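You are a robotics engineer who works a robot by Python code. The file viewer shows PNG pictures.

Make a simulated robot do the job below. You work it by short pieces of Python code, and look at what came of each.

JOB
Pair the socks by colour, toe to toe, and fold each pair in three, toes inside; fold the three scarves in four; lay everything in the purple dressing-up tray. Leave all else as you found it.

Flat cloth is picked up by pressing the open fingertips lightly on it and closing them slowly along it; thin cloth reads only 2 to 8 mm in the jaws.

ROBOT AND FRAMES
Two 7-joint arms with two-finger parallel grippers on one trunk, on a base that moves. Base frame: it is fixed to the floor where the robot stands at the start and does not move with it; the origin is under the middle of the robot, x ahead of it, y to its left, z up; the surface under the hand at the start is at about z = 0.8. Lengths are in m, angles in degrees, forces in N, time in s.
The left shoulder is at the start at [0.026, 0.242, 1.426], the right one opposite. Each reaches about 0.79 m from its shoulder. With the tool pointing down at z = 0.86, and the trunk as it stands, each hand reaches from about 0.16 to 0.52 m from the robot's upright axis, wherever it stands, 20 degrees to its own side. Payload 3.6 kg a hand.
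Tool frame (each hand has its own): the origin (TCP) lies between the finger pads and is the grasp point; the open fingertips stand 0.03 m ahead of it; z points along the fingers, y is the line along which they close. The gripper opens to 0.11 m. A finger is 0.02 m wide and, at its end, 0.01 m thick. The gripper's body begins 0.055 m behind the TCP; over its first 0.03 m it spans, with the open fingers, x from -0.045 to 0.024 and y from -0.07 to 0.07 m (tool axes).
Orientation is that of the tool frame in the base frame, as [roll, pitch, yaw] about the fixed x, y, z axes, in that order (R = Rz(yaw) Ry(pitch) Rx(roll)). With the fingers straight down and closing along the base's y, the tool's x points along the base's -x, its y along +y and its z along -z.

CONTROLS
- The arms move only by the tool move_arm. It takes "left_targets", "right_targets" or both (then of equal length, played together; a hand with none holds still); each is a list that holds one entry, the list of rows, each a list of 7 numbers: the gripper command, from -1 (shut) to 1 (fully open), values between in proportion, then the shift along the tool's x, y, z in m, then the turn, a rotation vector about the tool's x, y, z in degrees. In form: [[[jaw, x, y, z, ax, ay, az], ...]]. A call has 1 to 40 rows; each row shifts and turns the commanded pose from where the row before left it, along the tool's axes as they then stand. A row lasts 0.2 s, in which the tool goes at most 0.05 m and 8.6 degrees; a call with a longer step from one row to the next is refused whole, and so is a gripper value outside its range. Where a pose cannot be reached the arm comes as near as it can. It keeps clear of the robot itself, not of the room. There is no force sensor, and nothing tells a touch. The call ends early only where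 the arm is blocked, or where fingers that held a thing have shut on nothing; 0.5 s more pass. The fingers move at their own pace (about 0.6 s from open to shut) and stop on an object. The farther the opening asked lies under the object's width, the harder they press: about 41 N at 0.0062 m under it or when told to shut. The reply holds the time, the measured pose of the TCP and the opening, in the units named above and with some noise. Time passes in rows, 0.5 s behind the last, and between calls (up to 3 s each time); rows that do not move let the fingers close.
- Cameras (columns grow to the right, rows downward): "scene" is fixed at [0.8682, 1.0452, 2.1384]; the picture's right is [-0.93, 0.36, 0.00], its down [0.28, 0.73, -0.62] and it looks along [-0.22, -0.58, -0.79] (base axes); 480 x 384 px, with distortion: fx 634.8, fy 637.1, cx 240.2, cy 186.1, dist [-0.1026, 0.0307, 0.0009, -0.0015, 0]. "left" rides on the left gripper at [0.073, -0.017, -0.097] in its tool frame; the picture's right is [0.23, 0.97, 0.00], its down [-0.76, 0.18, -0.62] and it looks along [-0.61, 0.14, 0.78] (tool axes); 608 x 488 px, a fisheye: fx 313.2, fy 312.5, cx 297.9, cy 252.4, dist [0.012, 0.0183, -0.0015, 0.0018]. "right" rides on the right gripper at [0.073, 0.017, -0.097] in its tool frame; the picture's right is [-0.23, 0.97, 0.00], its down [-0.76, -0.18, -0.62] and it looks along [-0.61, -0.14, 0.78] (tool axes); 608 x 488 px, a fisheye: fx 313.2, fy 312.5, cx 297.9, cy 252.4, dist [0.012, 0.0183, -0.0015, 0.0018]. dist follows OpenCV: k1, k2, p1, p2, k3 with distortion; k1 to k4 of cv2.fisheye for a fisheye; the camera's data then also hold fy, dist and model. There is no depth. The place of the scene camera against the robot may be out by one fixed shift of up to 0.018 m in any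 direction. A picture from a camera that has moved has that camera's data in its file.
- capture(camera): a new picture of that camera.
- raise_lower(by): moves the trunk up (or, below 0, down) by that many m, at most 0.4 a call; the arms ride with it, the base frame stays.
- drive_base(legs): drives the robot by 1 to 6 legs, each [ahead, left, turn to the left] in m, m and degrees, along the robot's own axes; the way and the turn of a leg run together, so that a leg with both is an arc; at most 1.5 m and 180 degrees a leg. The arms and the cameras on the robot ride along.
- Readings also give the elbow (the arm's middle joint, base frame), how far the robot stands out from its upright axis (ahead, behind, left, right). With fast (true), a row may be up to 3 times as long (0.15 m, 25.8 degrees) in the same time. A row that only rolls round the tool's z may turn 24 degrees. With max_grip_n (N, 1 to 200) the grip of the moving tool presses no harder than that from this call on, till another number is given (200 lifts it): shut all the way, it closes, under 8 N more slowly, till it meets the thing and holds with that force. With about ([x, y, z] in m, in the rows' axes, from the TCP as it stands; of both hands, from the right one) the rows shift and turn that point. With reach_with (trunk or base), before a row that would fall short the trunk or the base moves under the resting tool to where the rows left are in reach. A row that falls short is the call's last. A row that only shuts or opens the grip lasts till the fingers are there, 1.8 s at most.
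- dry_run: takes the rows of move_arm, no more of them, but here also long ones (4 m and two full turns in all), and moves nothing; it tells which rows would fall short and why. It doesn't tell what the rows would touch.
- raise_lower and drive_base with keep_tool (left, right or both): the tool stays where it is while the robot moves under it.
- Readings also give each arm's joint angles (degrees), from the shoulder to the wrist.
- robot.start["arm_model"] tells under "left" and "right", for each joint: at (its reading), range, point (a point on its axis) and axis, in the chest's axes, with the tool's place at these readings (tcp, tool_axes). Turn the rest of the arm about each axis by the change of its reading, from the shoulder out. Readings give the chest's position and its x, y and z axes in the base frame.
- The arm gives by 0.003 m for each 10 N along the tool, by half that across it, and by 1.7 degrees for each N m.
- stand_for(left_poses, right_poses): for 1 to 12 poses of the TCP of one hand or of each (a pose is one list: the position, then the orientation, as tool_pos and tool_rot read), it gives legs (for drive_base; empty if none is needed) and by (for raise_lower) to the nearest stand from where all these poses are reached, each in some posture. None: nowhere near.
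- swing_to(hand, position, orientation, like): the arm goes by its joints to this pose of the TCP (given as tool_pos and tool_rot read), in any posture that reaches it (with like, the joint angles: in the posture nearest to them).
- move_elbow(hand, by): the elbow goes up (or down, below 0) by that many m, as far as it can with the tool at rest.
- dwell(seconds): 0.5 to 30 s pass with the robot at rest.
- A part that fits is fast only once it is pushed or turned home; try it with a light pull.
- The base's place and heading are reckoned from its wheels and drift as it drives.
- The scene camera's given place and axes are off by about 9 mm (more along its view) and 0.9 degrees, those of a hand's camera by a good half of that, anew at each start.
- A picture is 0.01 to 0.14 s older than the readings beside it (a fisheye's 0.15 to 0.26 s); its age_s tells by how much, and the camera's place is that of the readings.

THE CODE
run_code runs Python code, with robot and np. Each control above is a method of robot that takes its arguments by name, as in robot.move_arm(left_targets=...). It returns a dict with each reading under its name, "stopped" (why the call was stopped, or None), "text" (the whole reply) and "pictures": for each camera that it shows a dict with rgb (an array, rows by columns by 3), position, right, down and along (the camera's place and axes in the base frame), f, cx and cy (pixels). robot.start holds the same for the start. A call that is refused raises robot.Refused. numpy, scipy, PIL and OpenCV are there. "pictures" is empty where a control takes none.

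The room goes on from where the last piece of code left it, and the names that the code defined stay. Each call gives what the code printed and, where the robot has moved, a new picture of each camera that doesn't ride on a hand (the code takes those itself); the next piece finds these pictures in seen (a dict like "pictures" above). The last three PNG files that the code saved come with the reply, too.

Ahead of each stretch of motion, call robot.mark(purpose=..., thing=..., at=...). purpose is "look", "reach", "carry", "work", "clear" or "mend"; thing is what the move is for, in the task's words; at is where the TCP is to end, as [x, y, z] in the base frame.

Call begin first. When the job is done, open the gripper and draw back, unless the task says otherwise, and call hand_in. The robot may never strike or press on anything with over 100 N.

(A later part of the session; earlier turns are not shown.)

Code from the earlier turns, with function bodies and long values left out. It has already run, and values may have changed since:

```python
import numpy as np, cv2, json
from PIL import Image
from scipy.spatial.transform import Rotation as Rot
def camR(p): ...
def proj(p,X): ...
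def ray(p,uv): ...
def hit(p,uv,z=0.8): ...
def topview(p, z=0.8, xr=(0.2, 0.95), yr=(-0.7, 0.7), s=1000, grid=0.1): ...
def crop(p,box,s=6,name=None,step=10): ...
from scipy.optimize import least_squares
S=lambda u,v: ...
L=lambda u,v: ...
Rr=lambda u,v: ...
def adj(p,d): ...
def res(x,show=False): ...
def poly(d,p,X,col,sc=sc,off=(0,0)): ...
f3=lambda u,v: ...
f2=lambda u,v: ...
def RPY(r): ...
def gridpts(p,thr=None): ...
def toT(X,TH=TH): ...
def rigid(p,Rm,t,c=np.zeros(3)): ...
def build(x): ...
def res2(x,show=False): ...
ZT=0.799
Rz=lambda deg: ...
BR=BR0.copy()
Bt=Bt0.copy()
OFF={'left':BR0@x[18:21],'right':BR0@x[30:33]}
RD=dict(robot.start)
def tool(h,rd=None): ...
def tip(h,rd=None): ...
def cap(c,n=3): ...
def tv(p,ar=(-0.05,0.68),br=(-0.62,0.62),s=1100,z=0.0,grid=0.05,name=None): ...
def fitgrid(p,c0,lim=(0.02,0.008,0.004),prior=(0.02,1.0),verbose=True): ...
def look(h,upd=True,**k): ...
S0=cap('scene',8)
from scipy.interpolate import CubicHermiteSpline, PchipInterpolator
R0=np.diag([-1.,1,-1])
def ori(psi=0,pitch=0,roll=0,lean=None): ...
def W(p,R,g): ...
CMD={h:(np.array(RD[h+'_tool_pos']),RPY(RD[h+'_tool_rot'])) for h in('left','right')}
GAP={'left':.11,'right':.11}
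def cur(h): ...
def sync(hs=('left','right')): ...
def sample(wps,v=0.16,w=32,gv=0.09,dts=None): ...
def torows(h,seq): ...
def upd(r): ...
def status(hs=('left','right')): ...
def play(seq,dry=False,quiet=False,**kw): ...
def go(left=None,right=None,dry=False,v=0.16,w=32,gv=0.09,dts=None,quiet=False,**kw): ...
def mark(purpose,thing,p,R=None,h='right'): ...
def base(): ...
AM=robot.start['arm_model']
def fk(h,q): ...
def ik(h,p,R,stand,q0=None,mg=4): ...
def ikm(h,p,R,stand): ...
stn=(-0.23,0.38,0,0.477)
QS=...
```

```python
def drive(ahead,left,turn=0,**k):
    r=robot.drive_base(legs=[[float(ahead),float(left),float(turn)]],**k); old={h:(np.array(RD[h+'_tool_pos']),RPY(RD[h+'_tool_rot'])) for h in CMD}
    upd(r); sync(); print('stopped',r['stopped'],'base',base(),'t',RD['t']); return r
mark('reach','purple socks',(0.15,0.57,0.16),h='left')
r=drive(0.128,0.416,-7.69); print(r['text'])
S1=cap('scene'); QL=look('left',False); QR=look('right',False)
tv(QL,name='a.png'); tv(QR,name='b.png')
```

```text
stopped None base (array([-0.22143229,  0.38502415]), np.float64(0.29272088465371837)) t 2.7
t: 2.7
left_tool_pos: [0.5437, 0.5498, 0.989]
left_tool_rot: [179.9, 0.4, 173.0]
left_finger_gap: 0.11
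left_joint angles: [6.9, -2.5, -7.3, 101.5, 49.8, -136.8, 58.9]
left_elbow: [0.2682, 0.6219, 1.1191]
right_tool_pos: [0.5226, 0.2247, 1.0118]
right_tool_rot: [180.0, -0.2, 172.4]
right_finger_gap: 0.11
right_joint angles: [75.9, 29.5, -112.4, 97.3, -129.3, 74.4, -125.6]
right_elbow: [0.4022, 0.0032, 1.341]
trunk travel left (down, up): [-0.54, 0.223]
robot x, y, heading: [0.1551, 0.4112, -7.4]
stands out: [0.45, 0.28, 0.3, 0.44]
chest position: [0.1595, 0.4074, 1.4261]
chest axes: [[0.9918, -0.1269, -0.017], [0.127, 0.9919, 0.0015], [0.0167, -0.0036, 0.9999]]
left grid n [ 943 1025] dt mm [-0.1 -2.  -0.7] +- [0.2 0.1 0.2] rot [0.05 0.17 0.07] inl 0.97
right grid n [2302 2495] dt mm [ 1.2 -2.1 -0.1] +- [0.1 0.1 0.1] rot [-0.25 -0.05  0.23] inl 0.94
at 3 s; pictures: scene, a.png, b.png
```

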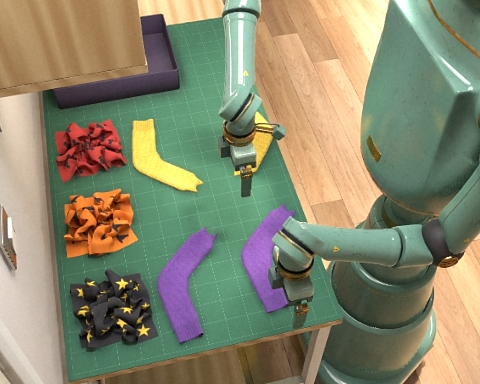

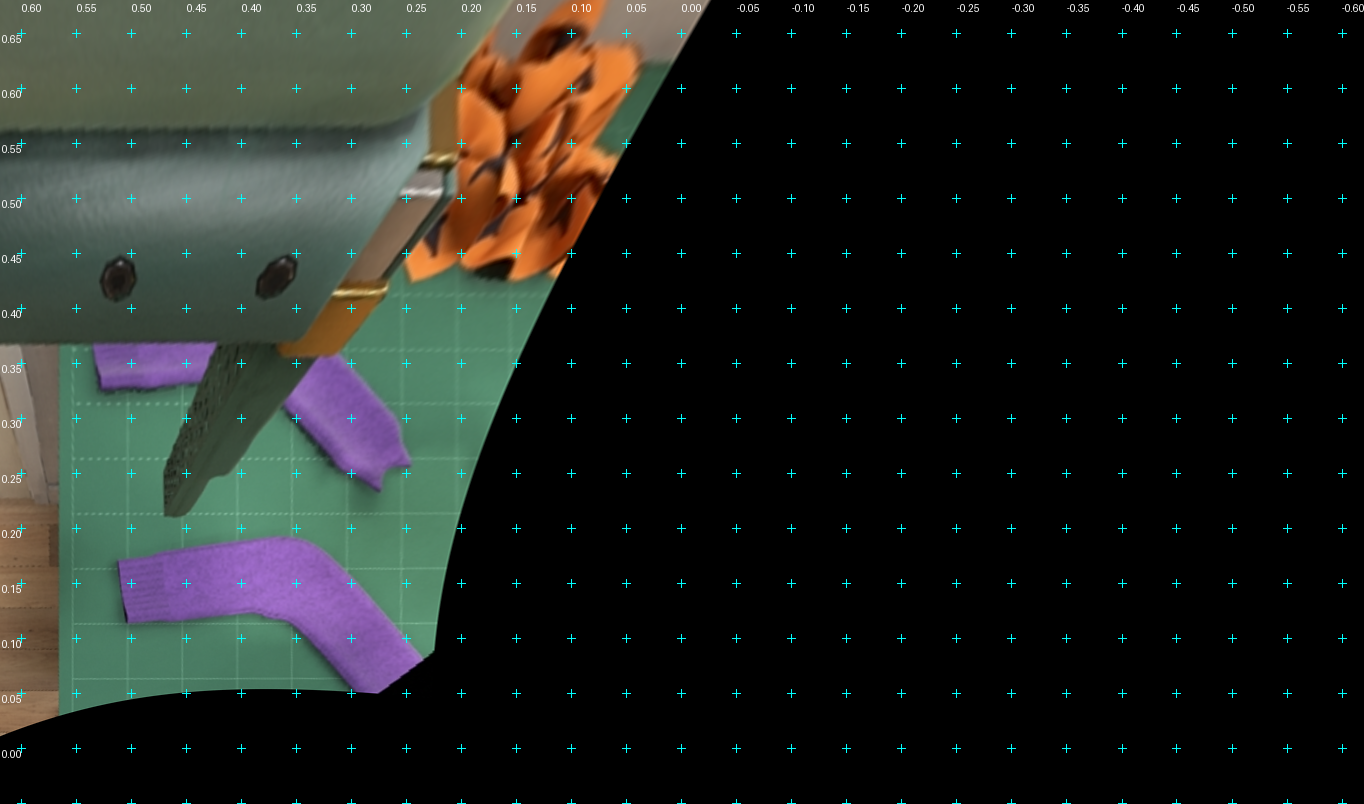

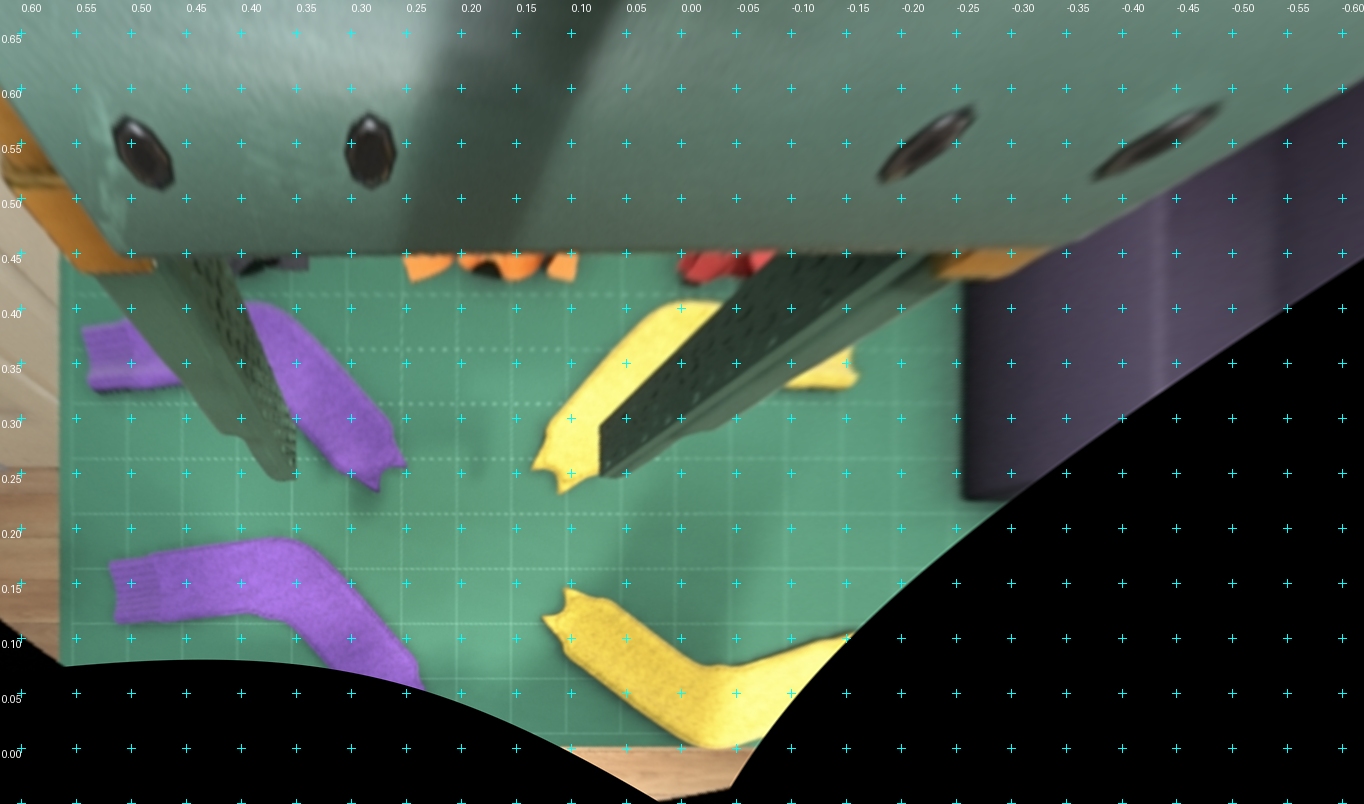

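```python
QL=look('left'); QR=look('right')
gl=np.array([0.357,0.504,0]); gr=np.array([0.274,0.291,0]); Rl=ori(8.6,12); Rr_=ori(-47,0)
up=lambda z:np.array([0,0,z])
wl=[W(gl+up(.195),Rl,.036)]; wr=[W(gr+up(.195),Rr_,.036)]
r=go(wl,wr,dry=True)
```

```text
left grid n [ 948 1015] dt mm [-0.1 -2.  -0.7] +- [0.2 0.1 0.2] rot [0.05 0.17 0.07] inl 0.97
right grid n [2336 2477] dt mm [ 1.2 -2.1 -0. ] +- [0.1 0.1 0.1] rot [-0.26 -0.05  0.23] inl 0.94
10 rows: every row is in reach
at 3 s; pictures: scene
```

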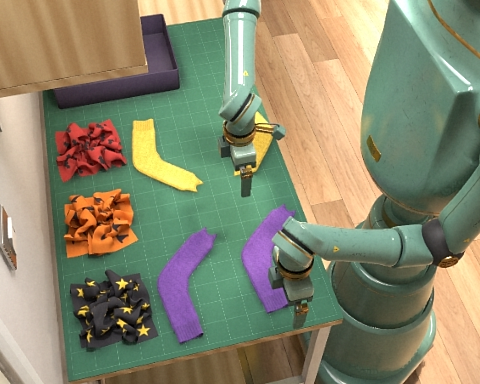

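```python
mark('reach','far purple sock',gl,Rl,'left')
go(wl,wr)
r=robot.raise_lower(by=-0.15); upd(r); sync(); print(r['text'])
QL=look('left'); QR=look('right'); status()
def two(name='a.png',ps=None,s=1):
    im=np.hstack([p['rgb'] for p in (ps or (QL,QR))]); Image.fromarray(im).resize((int(im.shape[1]*s),int(im.shape[0]*s)),Image.BICUBIC).save(name)
two(s=1.3)
```

```text
t 5.2 rows 10
left tip [0.3575 0.5054 0.1945] err mm [ 0.5  1.4 -0.5] rot [0.1 0.1 0. ] gap 0.0359 elbow [0.03 0.59 0.42] q [44.5, -6.0, -17.7, 50.5, 33.5, -99.6, 56.5]
right tip [0.2739 0.2924 0.1947] err mm [-0.1  1.4 -0.3] rot [0.2 0.  0.2] gap 0.0359 elbow [0.1  0.09 0.52] q [72.8, 15.0, -101.8, 65.9, -123.1, 80.8, -100.8]
t: 7.6
left_tool_pos: [0.7403, 0.458, 0.8746]
left_tool_rot: [-179.8, 12.0, -179.1]
left_finger_gap: 0.0359
left_joint angles: [41.0, -15.9, 1.4, 60.5, 16.0, -103.9, 47.3]
left_elbow: [0.4219, 0.534, 1.051]
right_tool_pos: [0.6319, 0.2521, 0.8731]
right_tool_rot: [-179.9, 0.1, 125.1]
right_finger_gap: 0.0359
right_joint angles: [82.4, 16.3, -112.4, 73.8, -115.3, 73.3, -91.8]
right_elbow: [0.459, 0.065, 1.1999]
trunk travel left (down, up): [-0.39, 0.373]
robot x, y, heading: [0.1551, 0.4114, -7.4]
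stands out: [0.61, 0.28, 0.31, 0.38]
chest position: [0.182, 0.4067, 1.2763]
chest axes: [[0.9888, -0.1264, -0.0791], [0.1268, 0.9919, 0.0], [0.0785, -0.01, 0.9969]]
left grid n [765 688] dt mm [-0.6 -4.2 -0.6] +- [0.  0.1 0.1] rot [ 0.38 -0.05 -0.07] inl 0.99
right grid n [1675 1591] dt mm [ 1.3 -3.3  0.5] +- [0. 0. 0.] rot [ 0.11 -0.18  0.28] inl 0.95
left tip [0.3568 0.5007 0.0444] err mm [0. 0. 0.] rot [0. 0. 0.] gap 0.0359 elbow [0.03 0.54 0.25] q [41.0, -15.9, 1.4, 60.5, 16.0, -103.9, 47.3]
right tip [0.2755 0.2882 0.0463] err mm [0. 0. 0.] rot [0. 0. 0.] gap 0.0359 elbow [0.13 0.08 0.4 ] q [82.4, 16.3, -112.4, 73.8, -115.3, 73.3, -91.8]
at 8 s; pictures: scene, a.png
```

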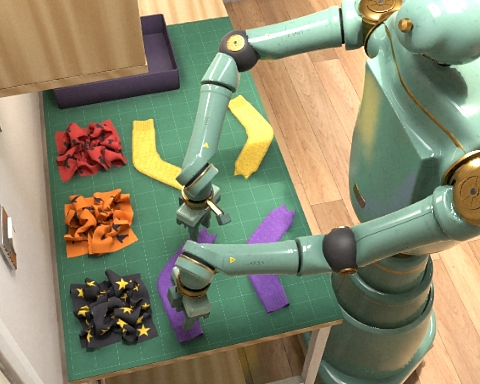

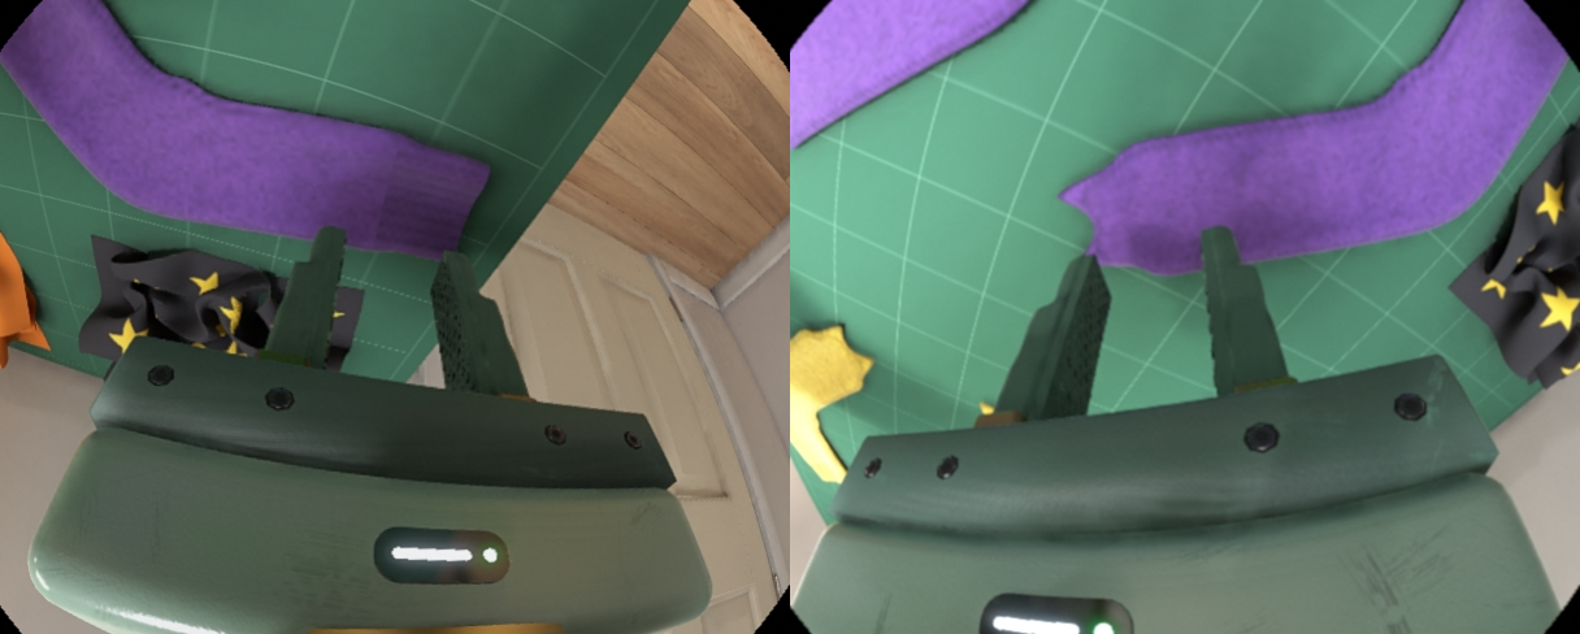

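```python
go([W(gl+up(.003),Rl,.036)],[W(gr+up(.001),Rr_,.036)],v=0.05)
QL=look('left',False); QR=look('right',False); two(s=1.3)
```

```text
t 9.4 rows 7
left tip [0.3569 0.5042 0.0057] err mm [-0.1  0.2  2.7] rot [ 0.1 -0.1  0. ] gap 0.0359 elbow [0.03 0.56 0.25] q [41.3, -11.7, -4.4, 52.6, 17.9, -94.6, 47.5]
right tip [0.2743 0.2918 0.0043] err mm [0.3 0.8 3.3] rot [-0.  -0.1 -0.1] gap 0.0359 elbow [0.12 0.1  0.37] q [77.1, 13.2, -112.7, 66.5, -115.6, 69.6, -93.4]
left grid n [764 720] dt mm [-1.1 -0.4  0.5] +- [0.  0.  0.1] rot [ 0.38 -0.   -0.09] inl 0.96
right grid n [1304 1321] dt mm [-1.3  0.7 -0.3] +- [0. 0. 0.] rot [ 0.1  -0.02  0.44] inl 0.89
at 9 s; pictures: scene, a.png
```

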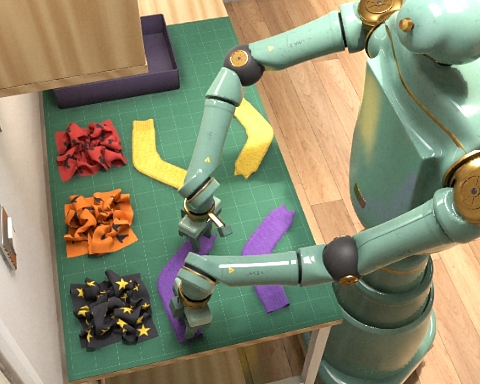

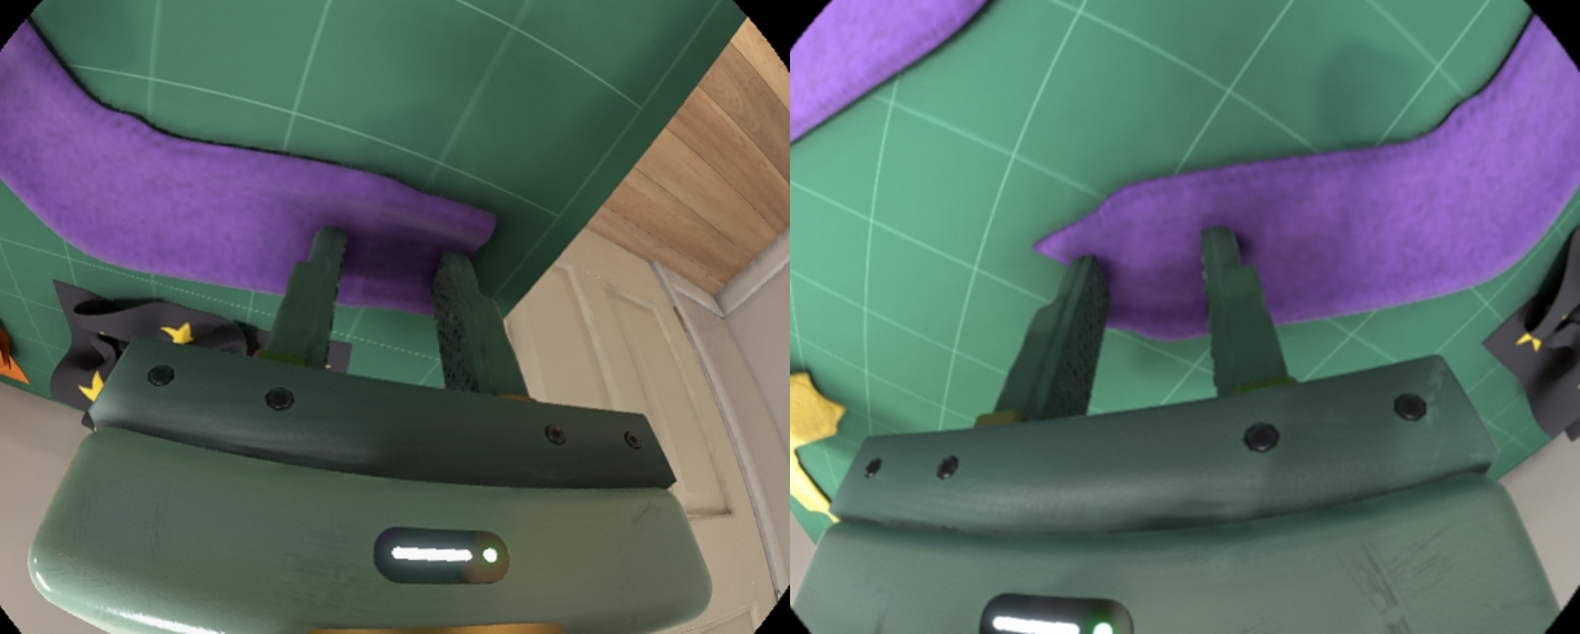

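```python
def jaw(hs,g,t=1.2,dz=0,**k):
    n=max(1,int(round(t/0.2))); seq={}
    for h in hs:
        p,R,g0=cur(h); seq[h]=[W(p+up(dz*(i+1)/n),R,g0+(g-g0)*(i+1)/n) for i in range(n)]
    return play(seq,**k)
jaw(['left','right'],0.0,1.4,0.001)
QL=cap('left'); QR=cap('right'); two(s=1.3)
```

```text
STOPPED stopped in row 4 (right hand): the held thing left the tool; the commanded pose is now the measured one []
t: 12.1
left_tool_pos: [0.7406, 0.4609, 0.8362]
left_tool_rot: [-179.9, 12.0, -179.1]
left_finger_gap: 0.0137
left_joint angles: [41.2, -11.9, -4.2, 53.0, 17.9, -95.0, 47.6]
left_elbow: [0.427, 0.552, 1.0471]
right_tool_pos: [0.6318, 0.2565, 0.8316]
right_tool_rot: [179.9, 0.2, 125.6]
right_finger_gap: 0.016
right_joint angles: [77.3, 13.2, -112.9, 66.9, -115.8, 69.5, -93.1]
right_elbow: [0.4549, 0.0818, 1.1719]
left joints allow a turn about the tool's z of: [240.0, -60.0]
right joints allow a turn about the tool's z of: [290.0, -80.0]
trunk travel left (down, up): [-0.39, 0.373]
robot x, y, heading: [0.1551, 0.4114, -7.4]
stands out: [0.61, 0.28, 0.3, 0.36]
chest position: [0.182, 0.4066, 1.2761]
chest axes: [[0.9888, -0.1264, -0.0793], [0.1268, 0.9919, 0.0], [0.0786, -0.0101, 0.9969]]
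stopped in row 4 (right hand): the held thing left the tool; the commanded pose is now the measured one
left tip [0.3567 0.5037 0.006 ] err mm [-0.3 -0.3  2. ] rot [0.1 0.  0. ] gap 0.0137 elbow [0.03 0.56 0.25] q [41.2, -11.9, -4.2, 53.0, 17.9, -95.0, 47.6]
right tip [0.2749 0.2926 0.0048] err mm [0.9 1.6 2.8] rot [-0.1 -0.2 -0.3] gap 0.016 elbow [0.12 0.1  0.37] q [77.3, 13.2, -112.9, 66.9, -115.8, 69.5, -93.1]
Traceback (most recent call last):
  File "code19", line 7, in <module>
    jaw(['left','right'],0.0,1.4,0.001)
    ~~~^^^^^^^^^^^^^^^^^^^^^^^^^^^^^^^^
  File "code19", line 6, in jaw
    return play(seq,**k)
  File "code12", line 65, in play
    print('STOPPED',r['stopped'],far); print(r['text']); status(hs); sync(hs); raise RuntimeError('stopped')
                                                                               ^^^^^^^^^^^^^^^^^^^^^^^^^^^^^
RuntimeError: stopped
at 12 s; pictures: scene
```

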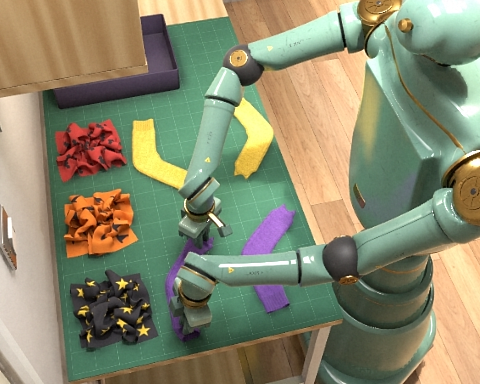

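```python
QL=cap('left'); QR=cap('right')
def zoom2(name='a.png',ps=None,box=(130,90,470,330),s=2.3):
    ims=[np.array(Image.fromarray(p['rgb']).crop(box).resize((int((box[2]-box[0])*s),int((box[3]-box[1])*s)),Image.BICUBIC)) for p in (ps or (QL,QR))]
    Image.fromarray(np.hstack(ims)).save(name)
zoom2()
```

```text
at 13 s; pictures: a.png
```

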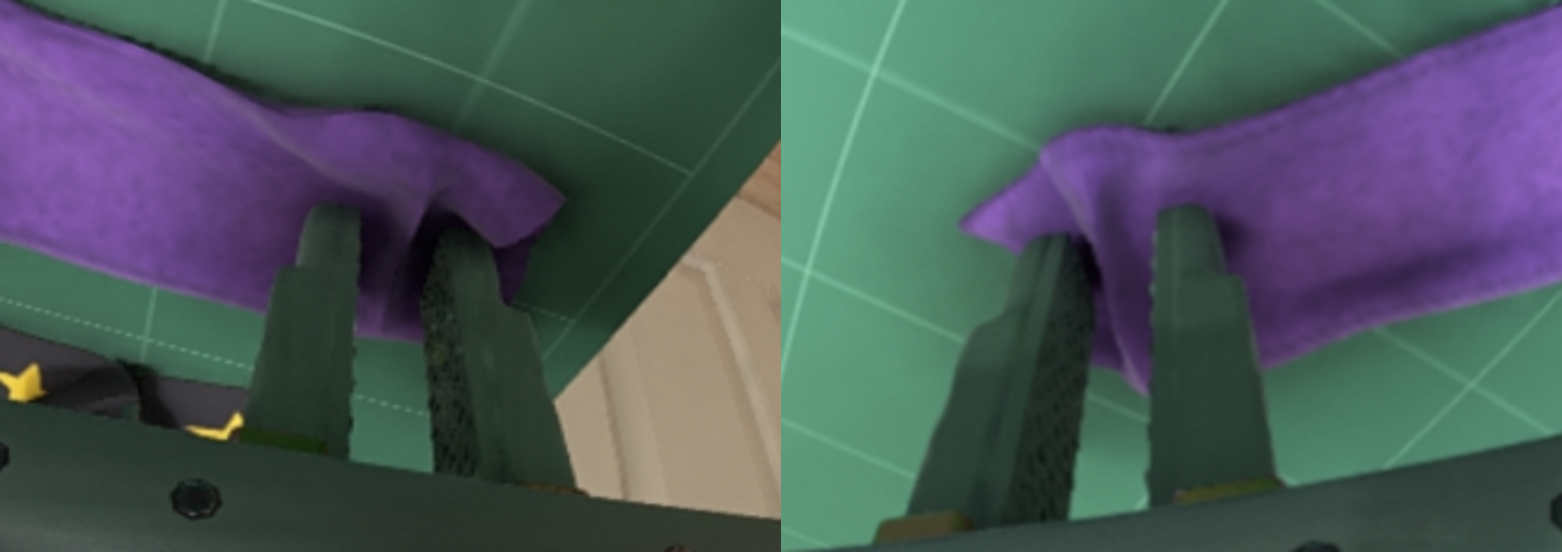

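```python
GAP['left']=0.0137; GAP['right']=0.016
jaw(['left','right'],0.0,0.6,-0.001)
QL=cap('left'); QR=cap('right'); zoom2()
```

```text
t 14.8 rows 3
left tip [0.3573 0.5036 0.0057] err mm [ 0.6 -0.1  0.7] rot [-0.  0.  0.] gap 0.0019 elbow [0.03 0.56 0.25] q [41.4, -11.9, -4.2, 52.6, 17.9, -94.7, 47.5]
right tip [0.2752 0.2924 0.0048] err mm [ 0.3 -0.2  1. ] rot [-0.1  0.1  0.1] gap 0.0019 elbow [0.12 0.1  0.37] q [77.2, 13.3, -112.8, 66.8, -115.7, 69.4, -93.1]
at 15 s; pictures: scene, a.png
```

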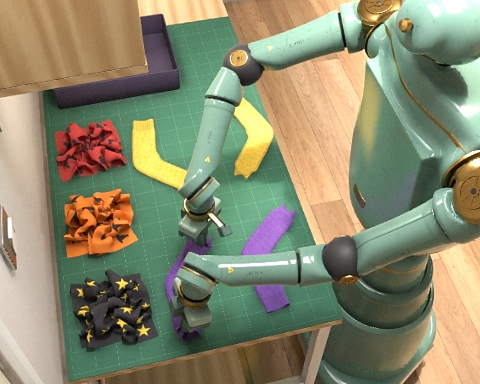

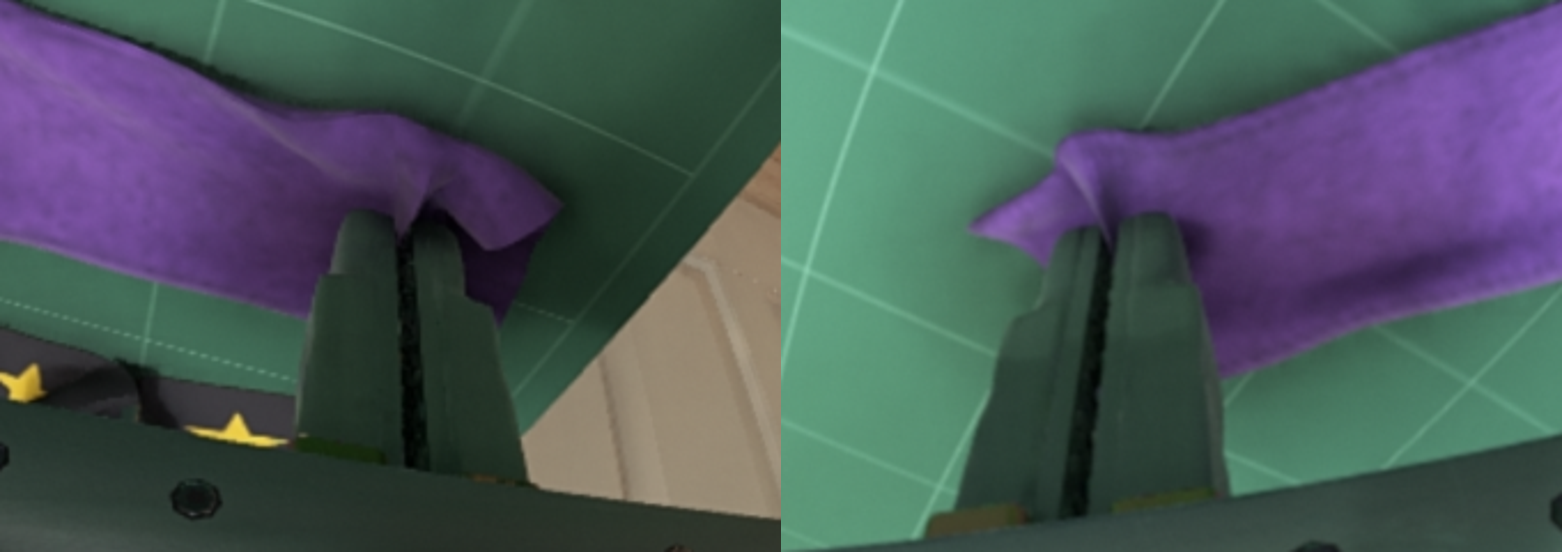

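```python
sh=np.array([-0.210,-0.022,0])
mark('carry','far purple sock onto its mate',gl+sh+up(.012),Rl,'left')
prof=[(0.06,.035),(0.45,.06),(0.86,.05),(0.98,.022)]
Rl2=ori(7,5)
wl=[W(gl+sh*f+up(z)-[0.002*f,0,0],ori(8.6-1.6*f,12-7*f),0) for f,z in prof]; wr=[W(gr+sh*f+up(z),Rr_,0) for f,z in prof]
r=go(wl,wr,dry=True)
if 'every row' in r['text']:
    go(wl,wr,v=[.07,.13,.13,.07])
    QL=look('left',False); QR=look('right',False); two(s=1.3); S1=cap('scene'); crop(S1,(150,170,340,360),5,'b.png')
```

```text
10 rows: every row is in reach
t 18.0 rows 14
left tip [0.1492 0.4825 0.0208] err mm [-0.   0.1 -1.2] rot [-0.1 -0.3 -0.2] gap 0.0019 elbow [-0.13  0.6   0.17] q [9.1, -1.7, -24.7, 105.9, 47.6, -134.8, 81.0]
right tip [0.0675 0.2694 0.0216] err mm [-0.7 -0.  -0.4] rot [-0.1  0.  -0.2] gap 0.0019 elbow [0.1  0.02 0.38] q [78.3, 27.6, -122.7, 118.3, -146.3, 75.6, -50.7]
left grid n [769 936] dt mm [0.6 0.4 2.6] +- [0.  0.  0.1] rot [ 0.25 -0.    0.09] inl 0.98
right grid n [1302  879] dt mm [-1.2 -0.6 -0.7] +- [0.  0.  0.1] rot [0.21 0.06 0.22] inl 0.94
at 18 s; pictures: scene, a.png, b.png
```

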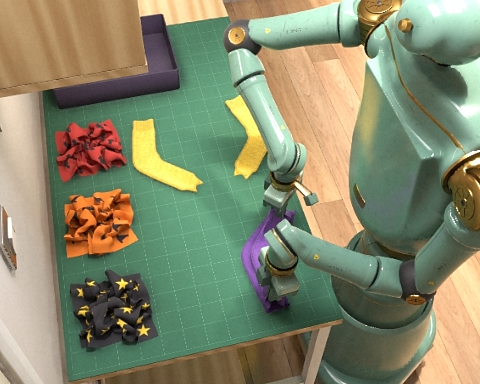

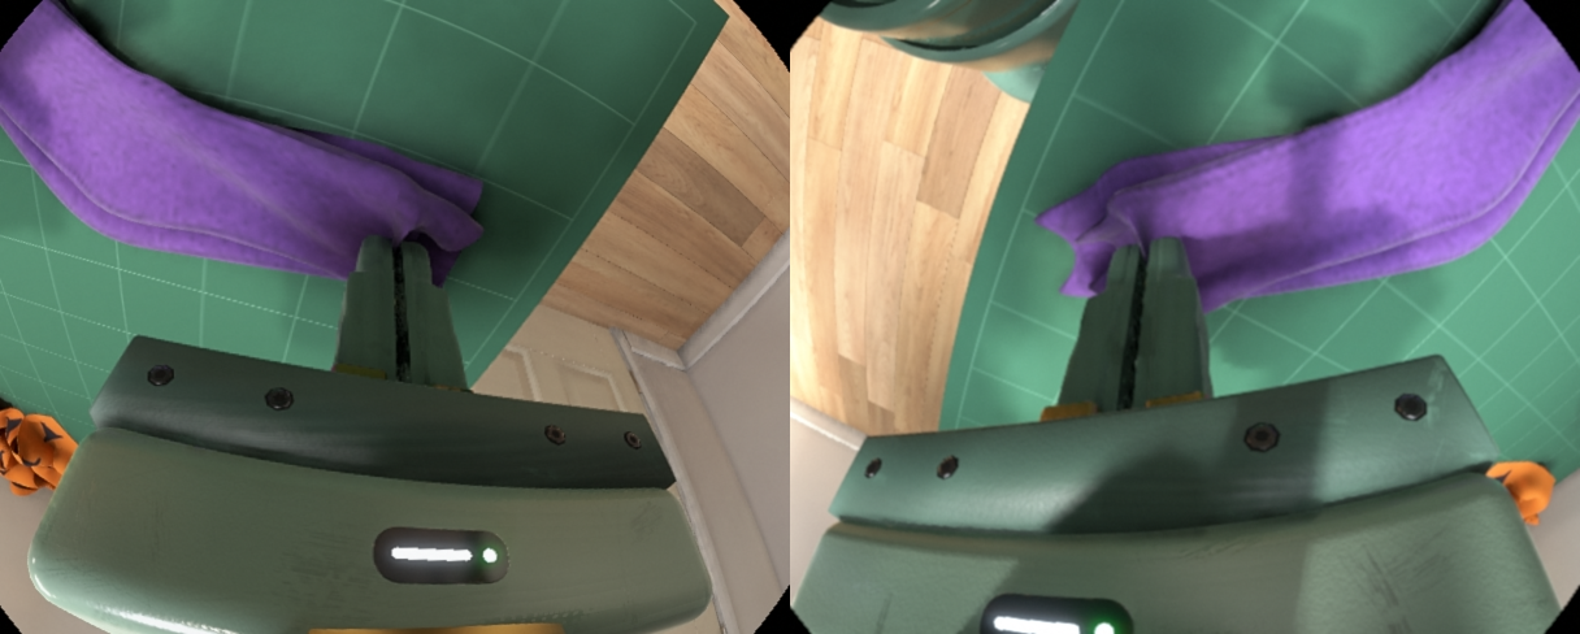

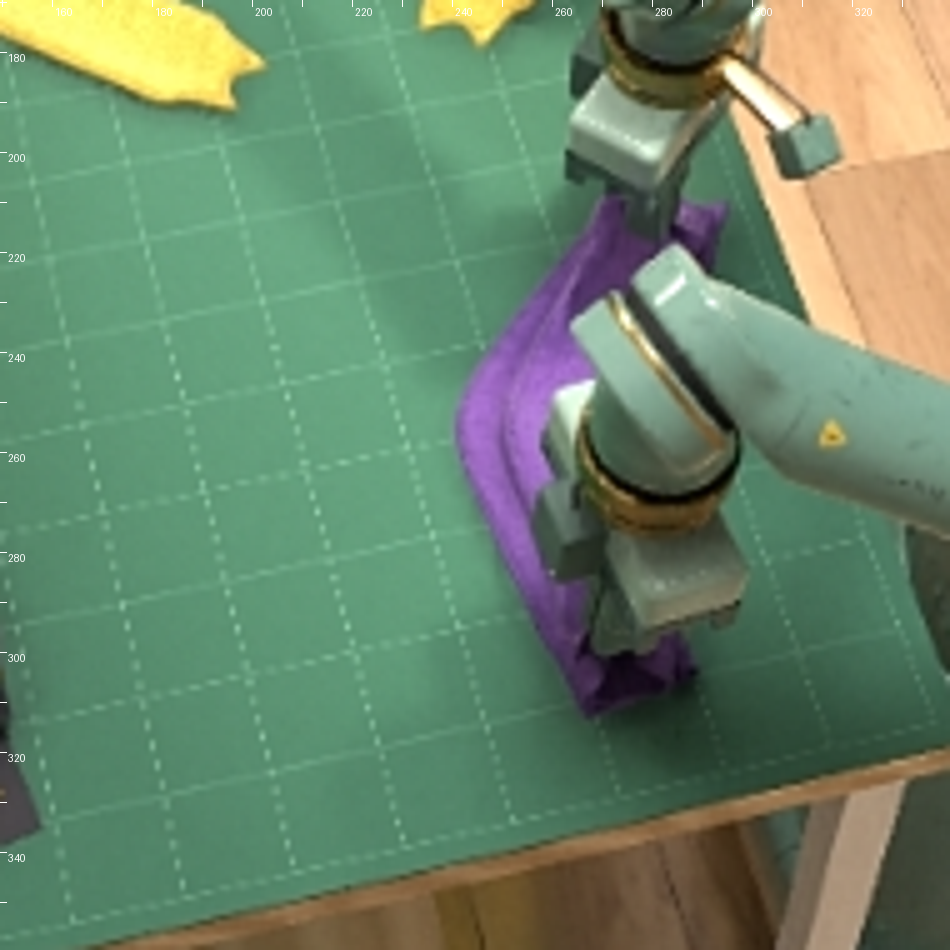

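```python
OFF['left']+= [0.0006,0.0004,0.0026]; OFF['right']+=[-.0012,-.0006,-.0007]
pl=np.array([0.145,0.481,0.0085]); pr=np.array([0.066,0.270,0.0075])
go([W(pl,Rl2,0)],[W(pr,Rr_,0)],v=0.05)
mark('clear','purple socks',pl+up(.04),Rl2,'left')
jaw(['left','right'],0.038,0.8)
go([W(pl+up(.04),Rl2,.05)],[W(pr+up(.04),Rr_,.05)],v=0.1)
QL=look('left'); QR=look('right'); two(s=1.3); S1=cap('scene'); crop(S1,(190,170,340,340),6,'b.png')
```

```text
t 19.3 rows 4
left tip [0.1459 0.4811 0.0082] err mm [ 0.9  0.1 -0.3] rot [-0.1 -0.5 -0.3] gap 0.0019 elbow [-0.13  0.61  0.17] q [8.6, 0.1, -26.6, 104.2, 45.6, -129.8, 80.0]
right tip [0.066  0.2696 0.0071] err mm [-0.  -0.4 -0.4] rot [-0.1 -0.1 -0.2] gap 0.0019 elbow [0.1  0.03 0.37] q [76.5, 26.9, -123.1, 116.1, -147.3, 74.5, -50.5]
t 25.2 rows 4
left tip [0.1458 0.4805 0.008 ] err mm [ 0.8 -0.5 -0.5] rot [ 0.2 -0.  -0.1] gap 0.0378 elbow [-0.13  0.61  0.17] q [8.7, -0.1, -26.1, 104.0, 46.2, -130.0, 79.6]
right tip [0.0657 0.2693 0.007 ] err mm [-0.3 -0.7 -0.5] rot [-0.1  0.  -0.2] gap 0.0378 elbow [0.1  0.02 0.37] q [76.5, 27.0, -123.1, 116.1, -147.2, 74.4, -50.6]
t 26.4 rows 4
left tip [0.1454 0.4813 0.0469] err mm [ 0.4  0.3 -1.6] rot [-0.1 -0.1  0. ] gap 0.05 elbow [-0.13  0.59  0.17] q [9.0, -4.2, -23.4, 109.7, 52.0, -144.2, 85.3]
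right tip [0.0661 0.2702 0.047 ] err mm [ 0.1  0.2 -0.5] rot [-0.2  0.1 -0.2] gap 0.05 elbow [0.1  0.02 0.4 ] q [81.5, 28.5, -121.6, 122.2, -144.5, 78.0, -50.7]
left grid n [ 855 1081] dt mm [-0.8 -0.1 -2.2] +- [0.  0.  0.1] rot [ 0.11 -0.07  0.12] inl 0.98
right grid n [1551 1004] dt mm [-1.1 -0.6 -1.2] +- [0.  0.1 0.1] rot [ 0.26 -0.04  0.23] inl 0.95
at 26 s; pictures: scene, a.png, b.png
```

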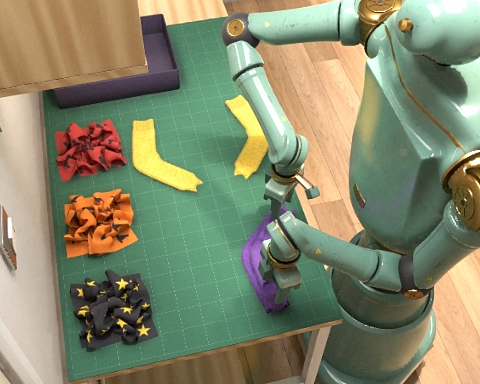

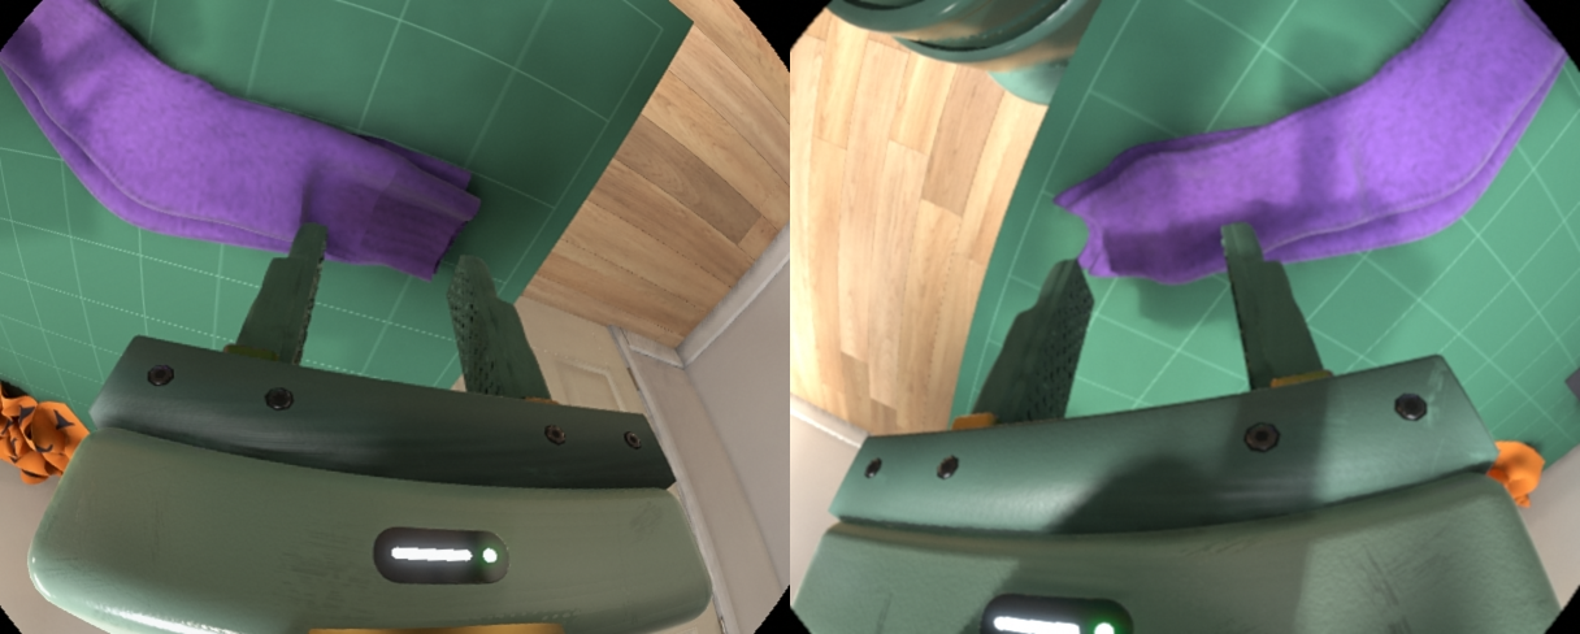

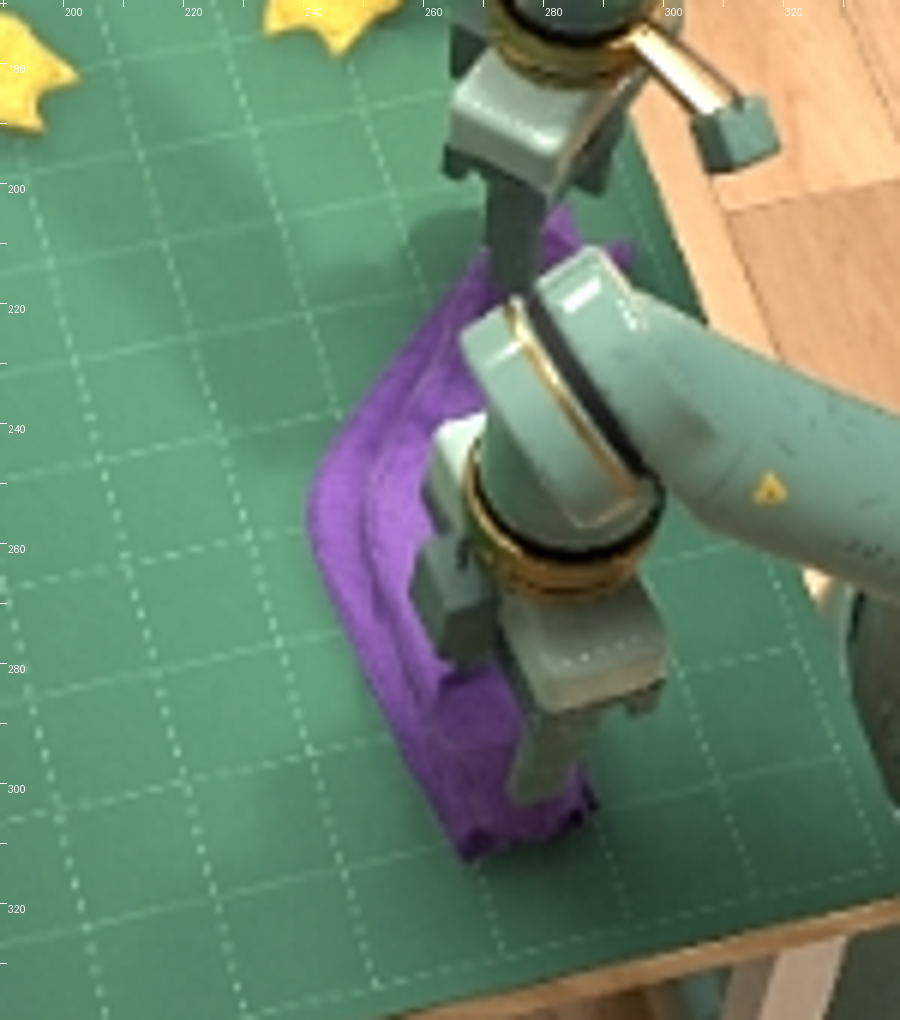

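```python
def tvs(ps,ar,br,s=3000,z=0.004,name='a.png',grid=0.02):
    Image.fromarray(np.hstack([np.array(topview(p,z,ar,br,s,grid)) for p in ps])).save(name)
tvs([QL,QR],(0,0.24),(0.2,0.56),2200,0.005)
```

```text
at 26 s; pictures: a.png
```

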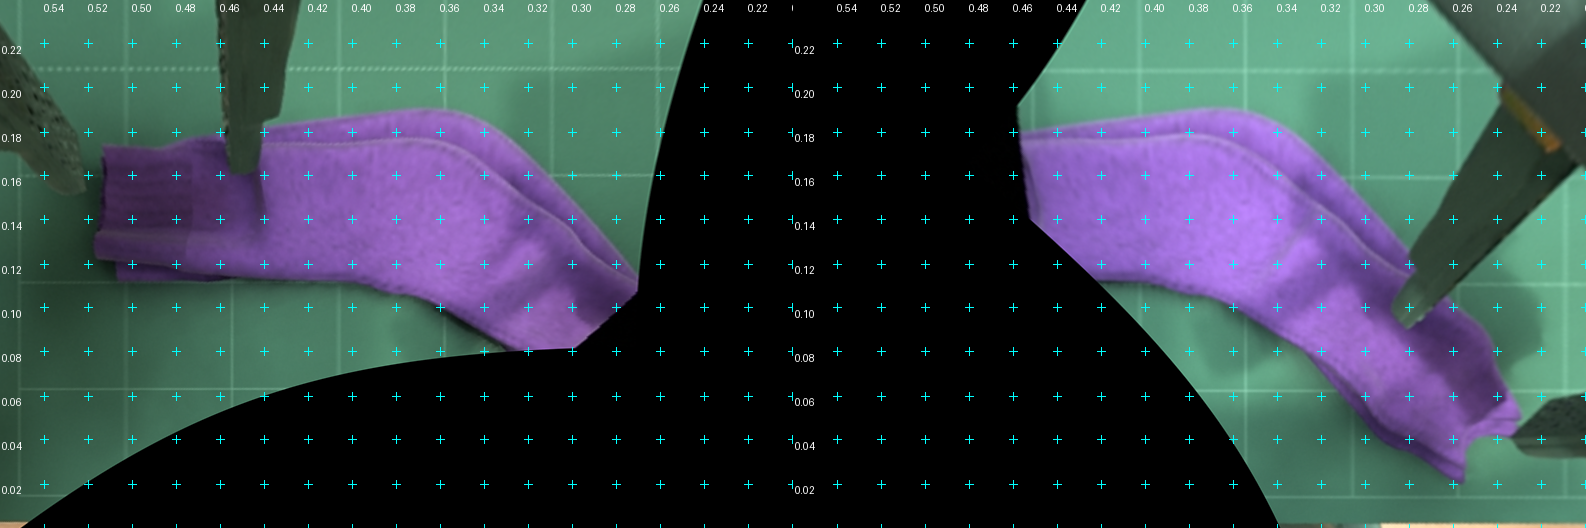

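```python
def scoop_pose(e,psi,side,L,g,thick,z0=-0.0015,pitch=0,rmax=14,t=0.008):
    """e: point on the cloth's edge; side=+1 if the cloth lies toward tool +y. inner finger's face stays L inside the edge; gap g."""
    f=side*(Rz(psi)@[0,1,0]); ro=min(np.degrees(np.arcsin(min(1,thick/(g+t)))),rmax)
    R=ori(psi,pitch,side*ro); s_=np.sin(np.radians(ro))
    zc=max(z0+(g/2+t)*s_, z0+thick-g/2*s_)+0.01*abs(np.sin(np.radians(pitch)))
    return W(np.r_[np.array(e[:2])+f[:2]*(L-g/2),zc],R,g)
e1=(0.039,0.249); ps1=-44
w0=scoop_pose(e1,ps1,1,0.042,0.055,0.005)
mark('reach','toes of the purple pair',w0[0],w0[1])
wl=[W((0.143,0.53,0.05),ori(4,3,-4),.055),W((0.143,0.56,0.05),ori(3,0,-6),.055)]
wr=[W(w0[0]+up(.018),w0[1],.055),w0]
r=go(wl,wr,dry=True)
go(wl,wr,v=[.09,.05])
QR=look('right',False); zoom2(ps=[QR],s=3)
```

```text
5 rows: every row is in reach
t 28.3 rows 8
left tip [0.1434 0.5604 0.0481] err mm [ 0.4  0.4 -1.9] rot [ 0.1 -0.1 -0.1] gap 0.054 elbow [-0.13  0.62  0.17] q [8.4, -0.6, -6.1, 112.5, 72.1, -154.5, 77.3]
right tip [0.0489 0.2594 0.0034] err mm [-0.2  0.   2.1] rot [ 0.3 -0.2 -0. ] gap 0.0559 elbow [0.09 0.01 0.37] q [75.2, 30.5, -125.8, 121.2, -156.7, 73.0, -47.4]
right grid n [1054  679] dt mm [0.3 0.5 1.3] +- [0.  0.  0.1] rot [ 0.47 -0.05  0.21] inl 0.94
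at 28 s; pictures: scene, a.png
```

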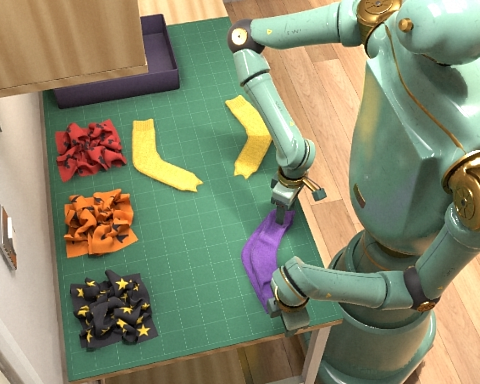

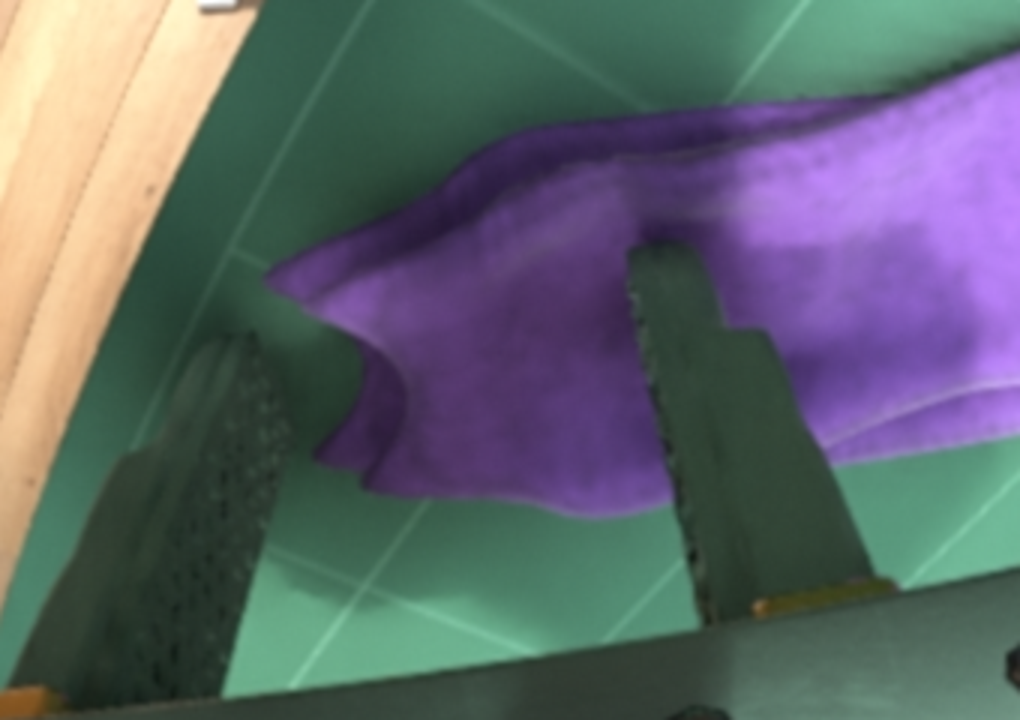

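```python
def play2(seq,**kw):
    """like play for a closing move: goes on if the 'held thing left' message comes while the fingers are still closing"""
    import re
    hs=list(seq)
    for attempt in range(4):
        rc={h:torows(h,seq[h]) for h in hs}
        r=robot.move_arm(**{h+'_targets':[rc[h][0]] for h in hs},**kw); upd(r)
        if not r['stopped']:
            for h in hs: CMD[h]=rc[h][1][-1][:2]; GAP[h]=rc[h][1][-1][2]
            break
        print('stop:',r['stopped'],[RD[h+'_finger_gap'] for h in hs]); sync(hs)
        m=re.search(r'row (\d+)',r['stopped'])
        if 'left the tool' not in r['stopped']: status(hs); raise RuntimeError('stopped')
        k=min(int(m.group(1)),len(seq[hs[0]])-1); seq={h:seq[h][k:] for h in hs}
    print('t',RD['t']); status(hs)
def scoop_seq(e,psi,side,L,G,thick,n=8,**k):
    gs=np.linspace(G,0.007,n+1)[1:]; sq=[scoop_pose(e,psi,side,L,g,thick,**k) for g in gs]
    p,R,_=sq[-1]; return sq+[W(p+up(.0005),R,0),W(p+up(.001),R,0)]
mark('work','toes of the purple pair',scoop_pose(e1,ps1,1,0.042,0.007,0.005)[0])
play2({'right':scoop_seq(e1,ps1,1,0.042,0.055,0.005)})
QR=look('right',False); QL=cap('left'); zoom2(ps=[QR],s=3)
```

```text
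t 30.9
right tip [0.0638 0.2757 0.0041] err mm [-2.  -0.9  0.5] rot [ 1.6 -0.1 -0.2] gap 0.0047 elbow [0.1  0.02 0.38] q [80.0, 27.4, -133.2, 121.8, -164.2, 64.1, -33.4]
right grid n [1270  942] dt mm [-0.3 -0.1  0.9] +- [0.  0.  0.1] rot [0.28 0.14 0.3 ] inl 0.94
at 31 s; pictures: scene, a.png
```

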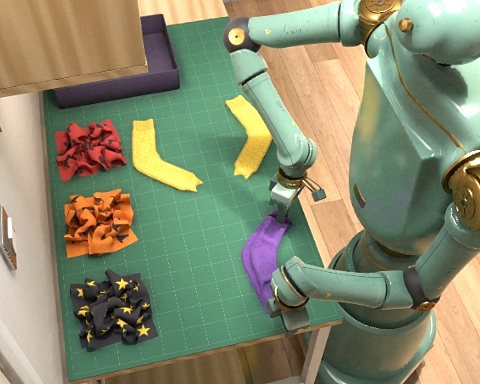

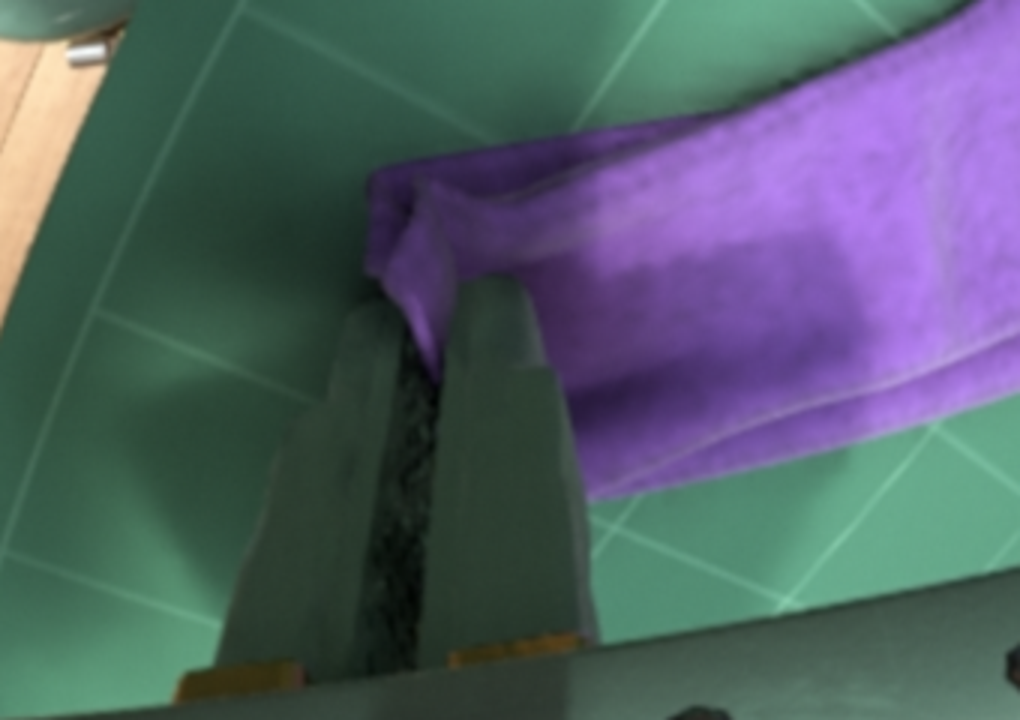

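```python
wr=[W((0.076,0.288,0.033),ori(-43,0,6),0),W((0.100,0.318,0.052),ori(-36,0,-10),0),W((0.123,0.356,0.028),ori(-28,0,-28),0)]
mark('work','fold the toes of the purple pair in',wr[-1][0],wr[-1][1])
r=go(None,wr,dry=True)
if 'every row' in r['text']:
    go(None,wr,v=0.08,w=28)
    QR=look('right',False); QL=look('left',False); two(s=1.3); S1=cap('scene'); crop(S1,(190,170,340,340),6,'b.png')
```

```text
9 rows: every row is in reach
t 33.4 rows 11
right tip [0.1221 0.3553 0.0245] err mm [-0.9 -0.7 -3.5] rot [ 1.6  0.6 -0.1] gap 0.0046 elbow [0.12 0.24 0.4 ] q [82.9, -12.8, -130.7, 66.7, -103.3, 94.2, -102.4]
right grid n [ 873 1061] dt mm [ 1.3 -0.4  0.2] +- [0. 0. 0.] rot [-0.07 -0.14  0.08] inl 0.92
left grid n [611 755] dt mm [0.1 0.5 0.4] +- [0.1 0.1 0.1] rot [0.14 0.16 0.1 ] inl 0.99
at 33 s; pictures: scene, a.png, b.png
```

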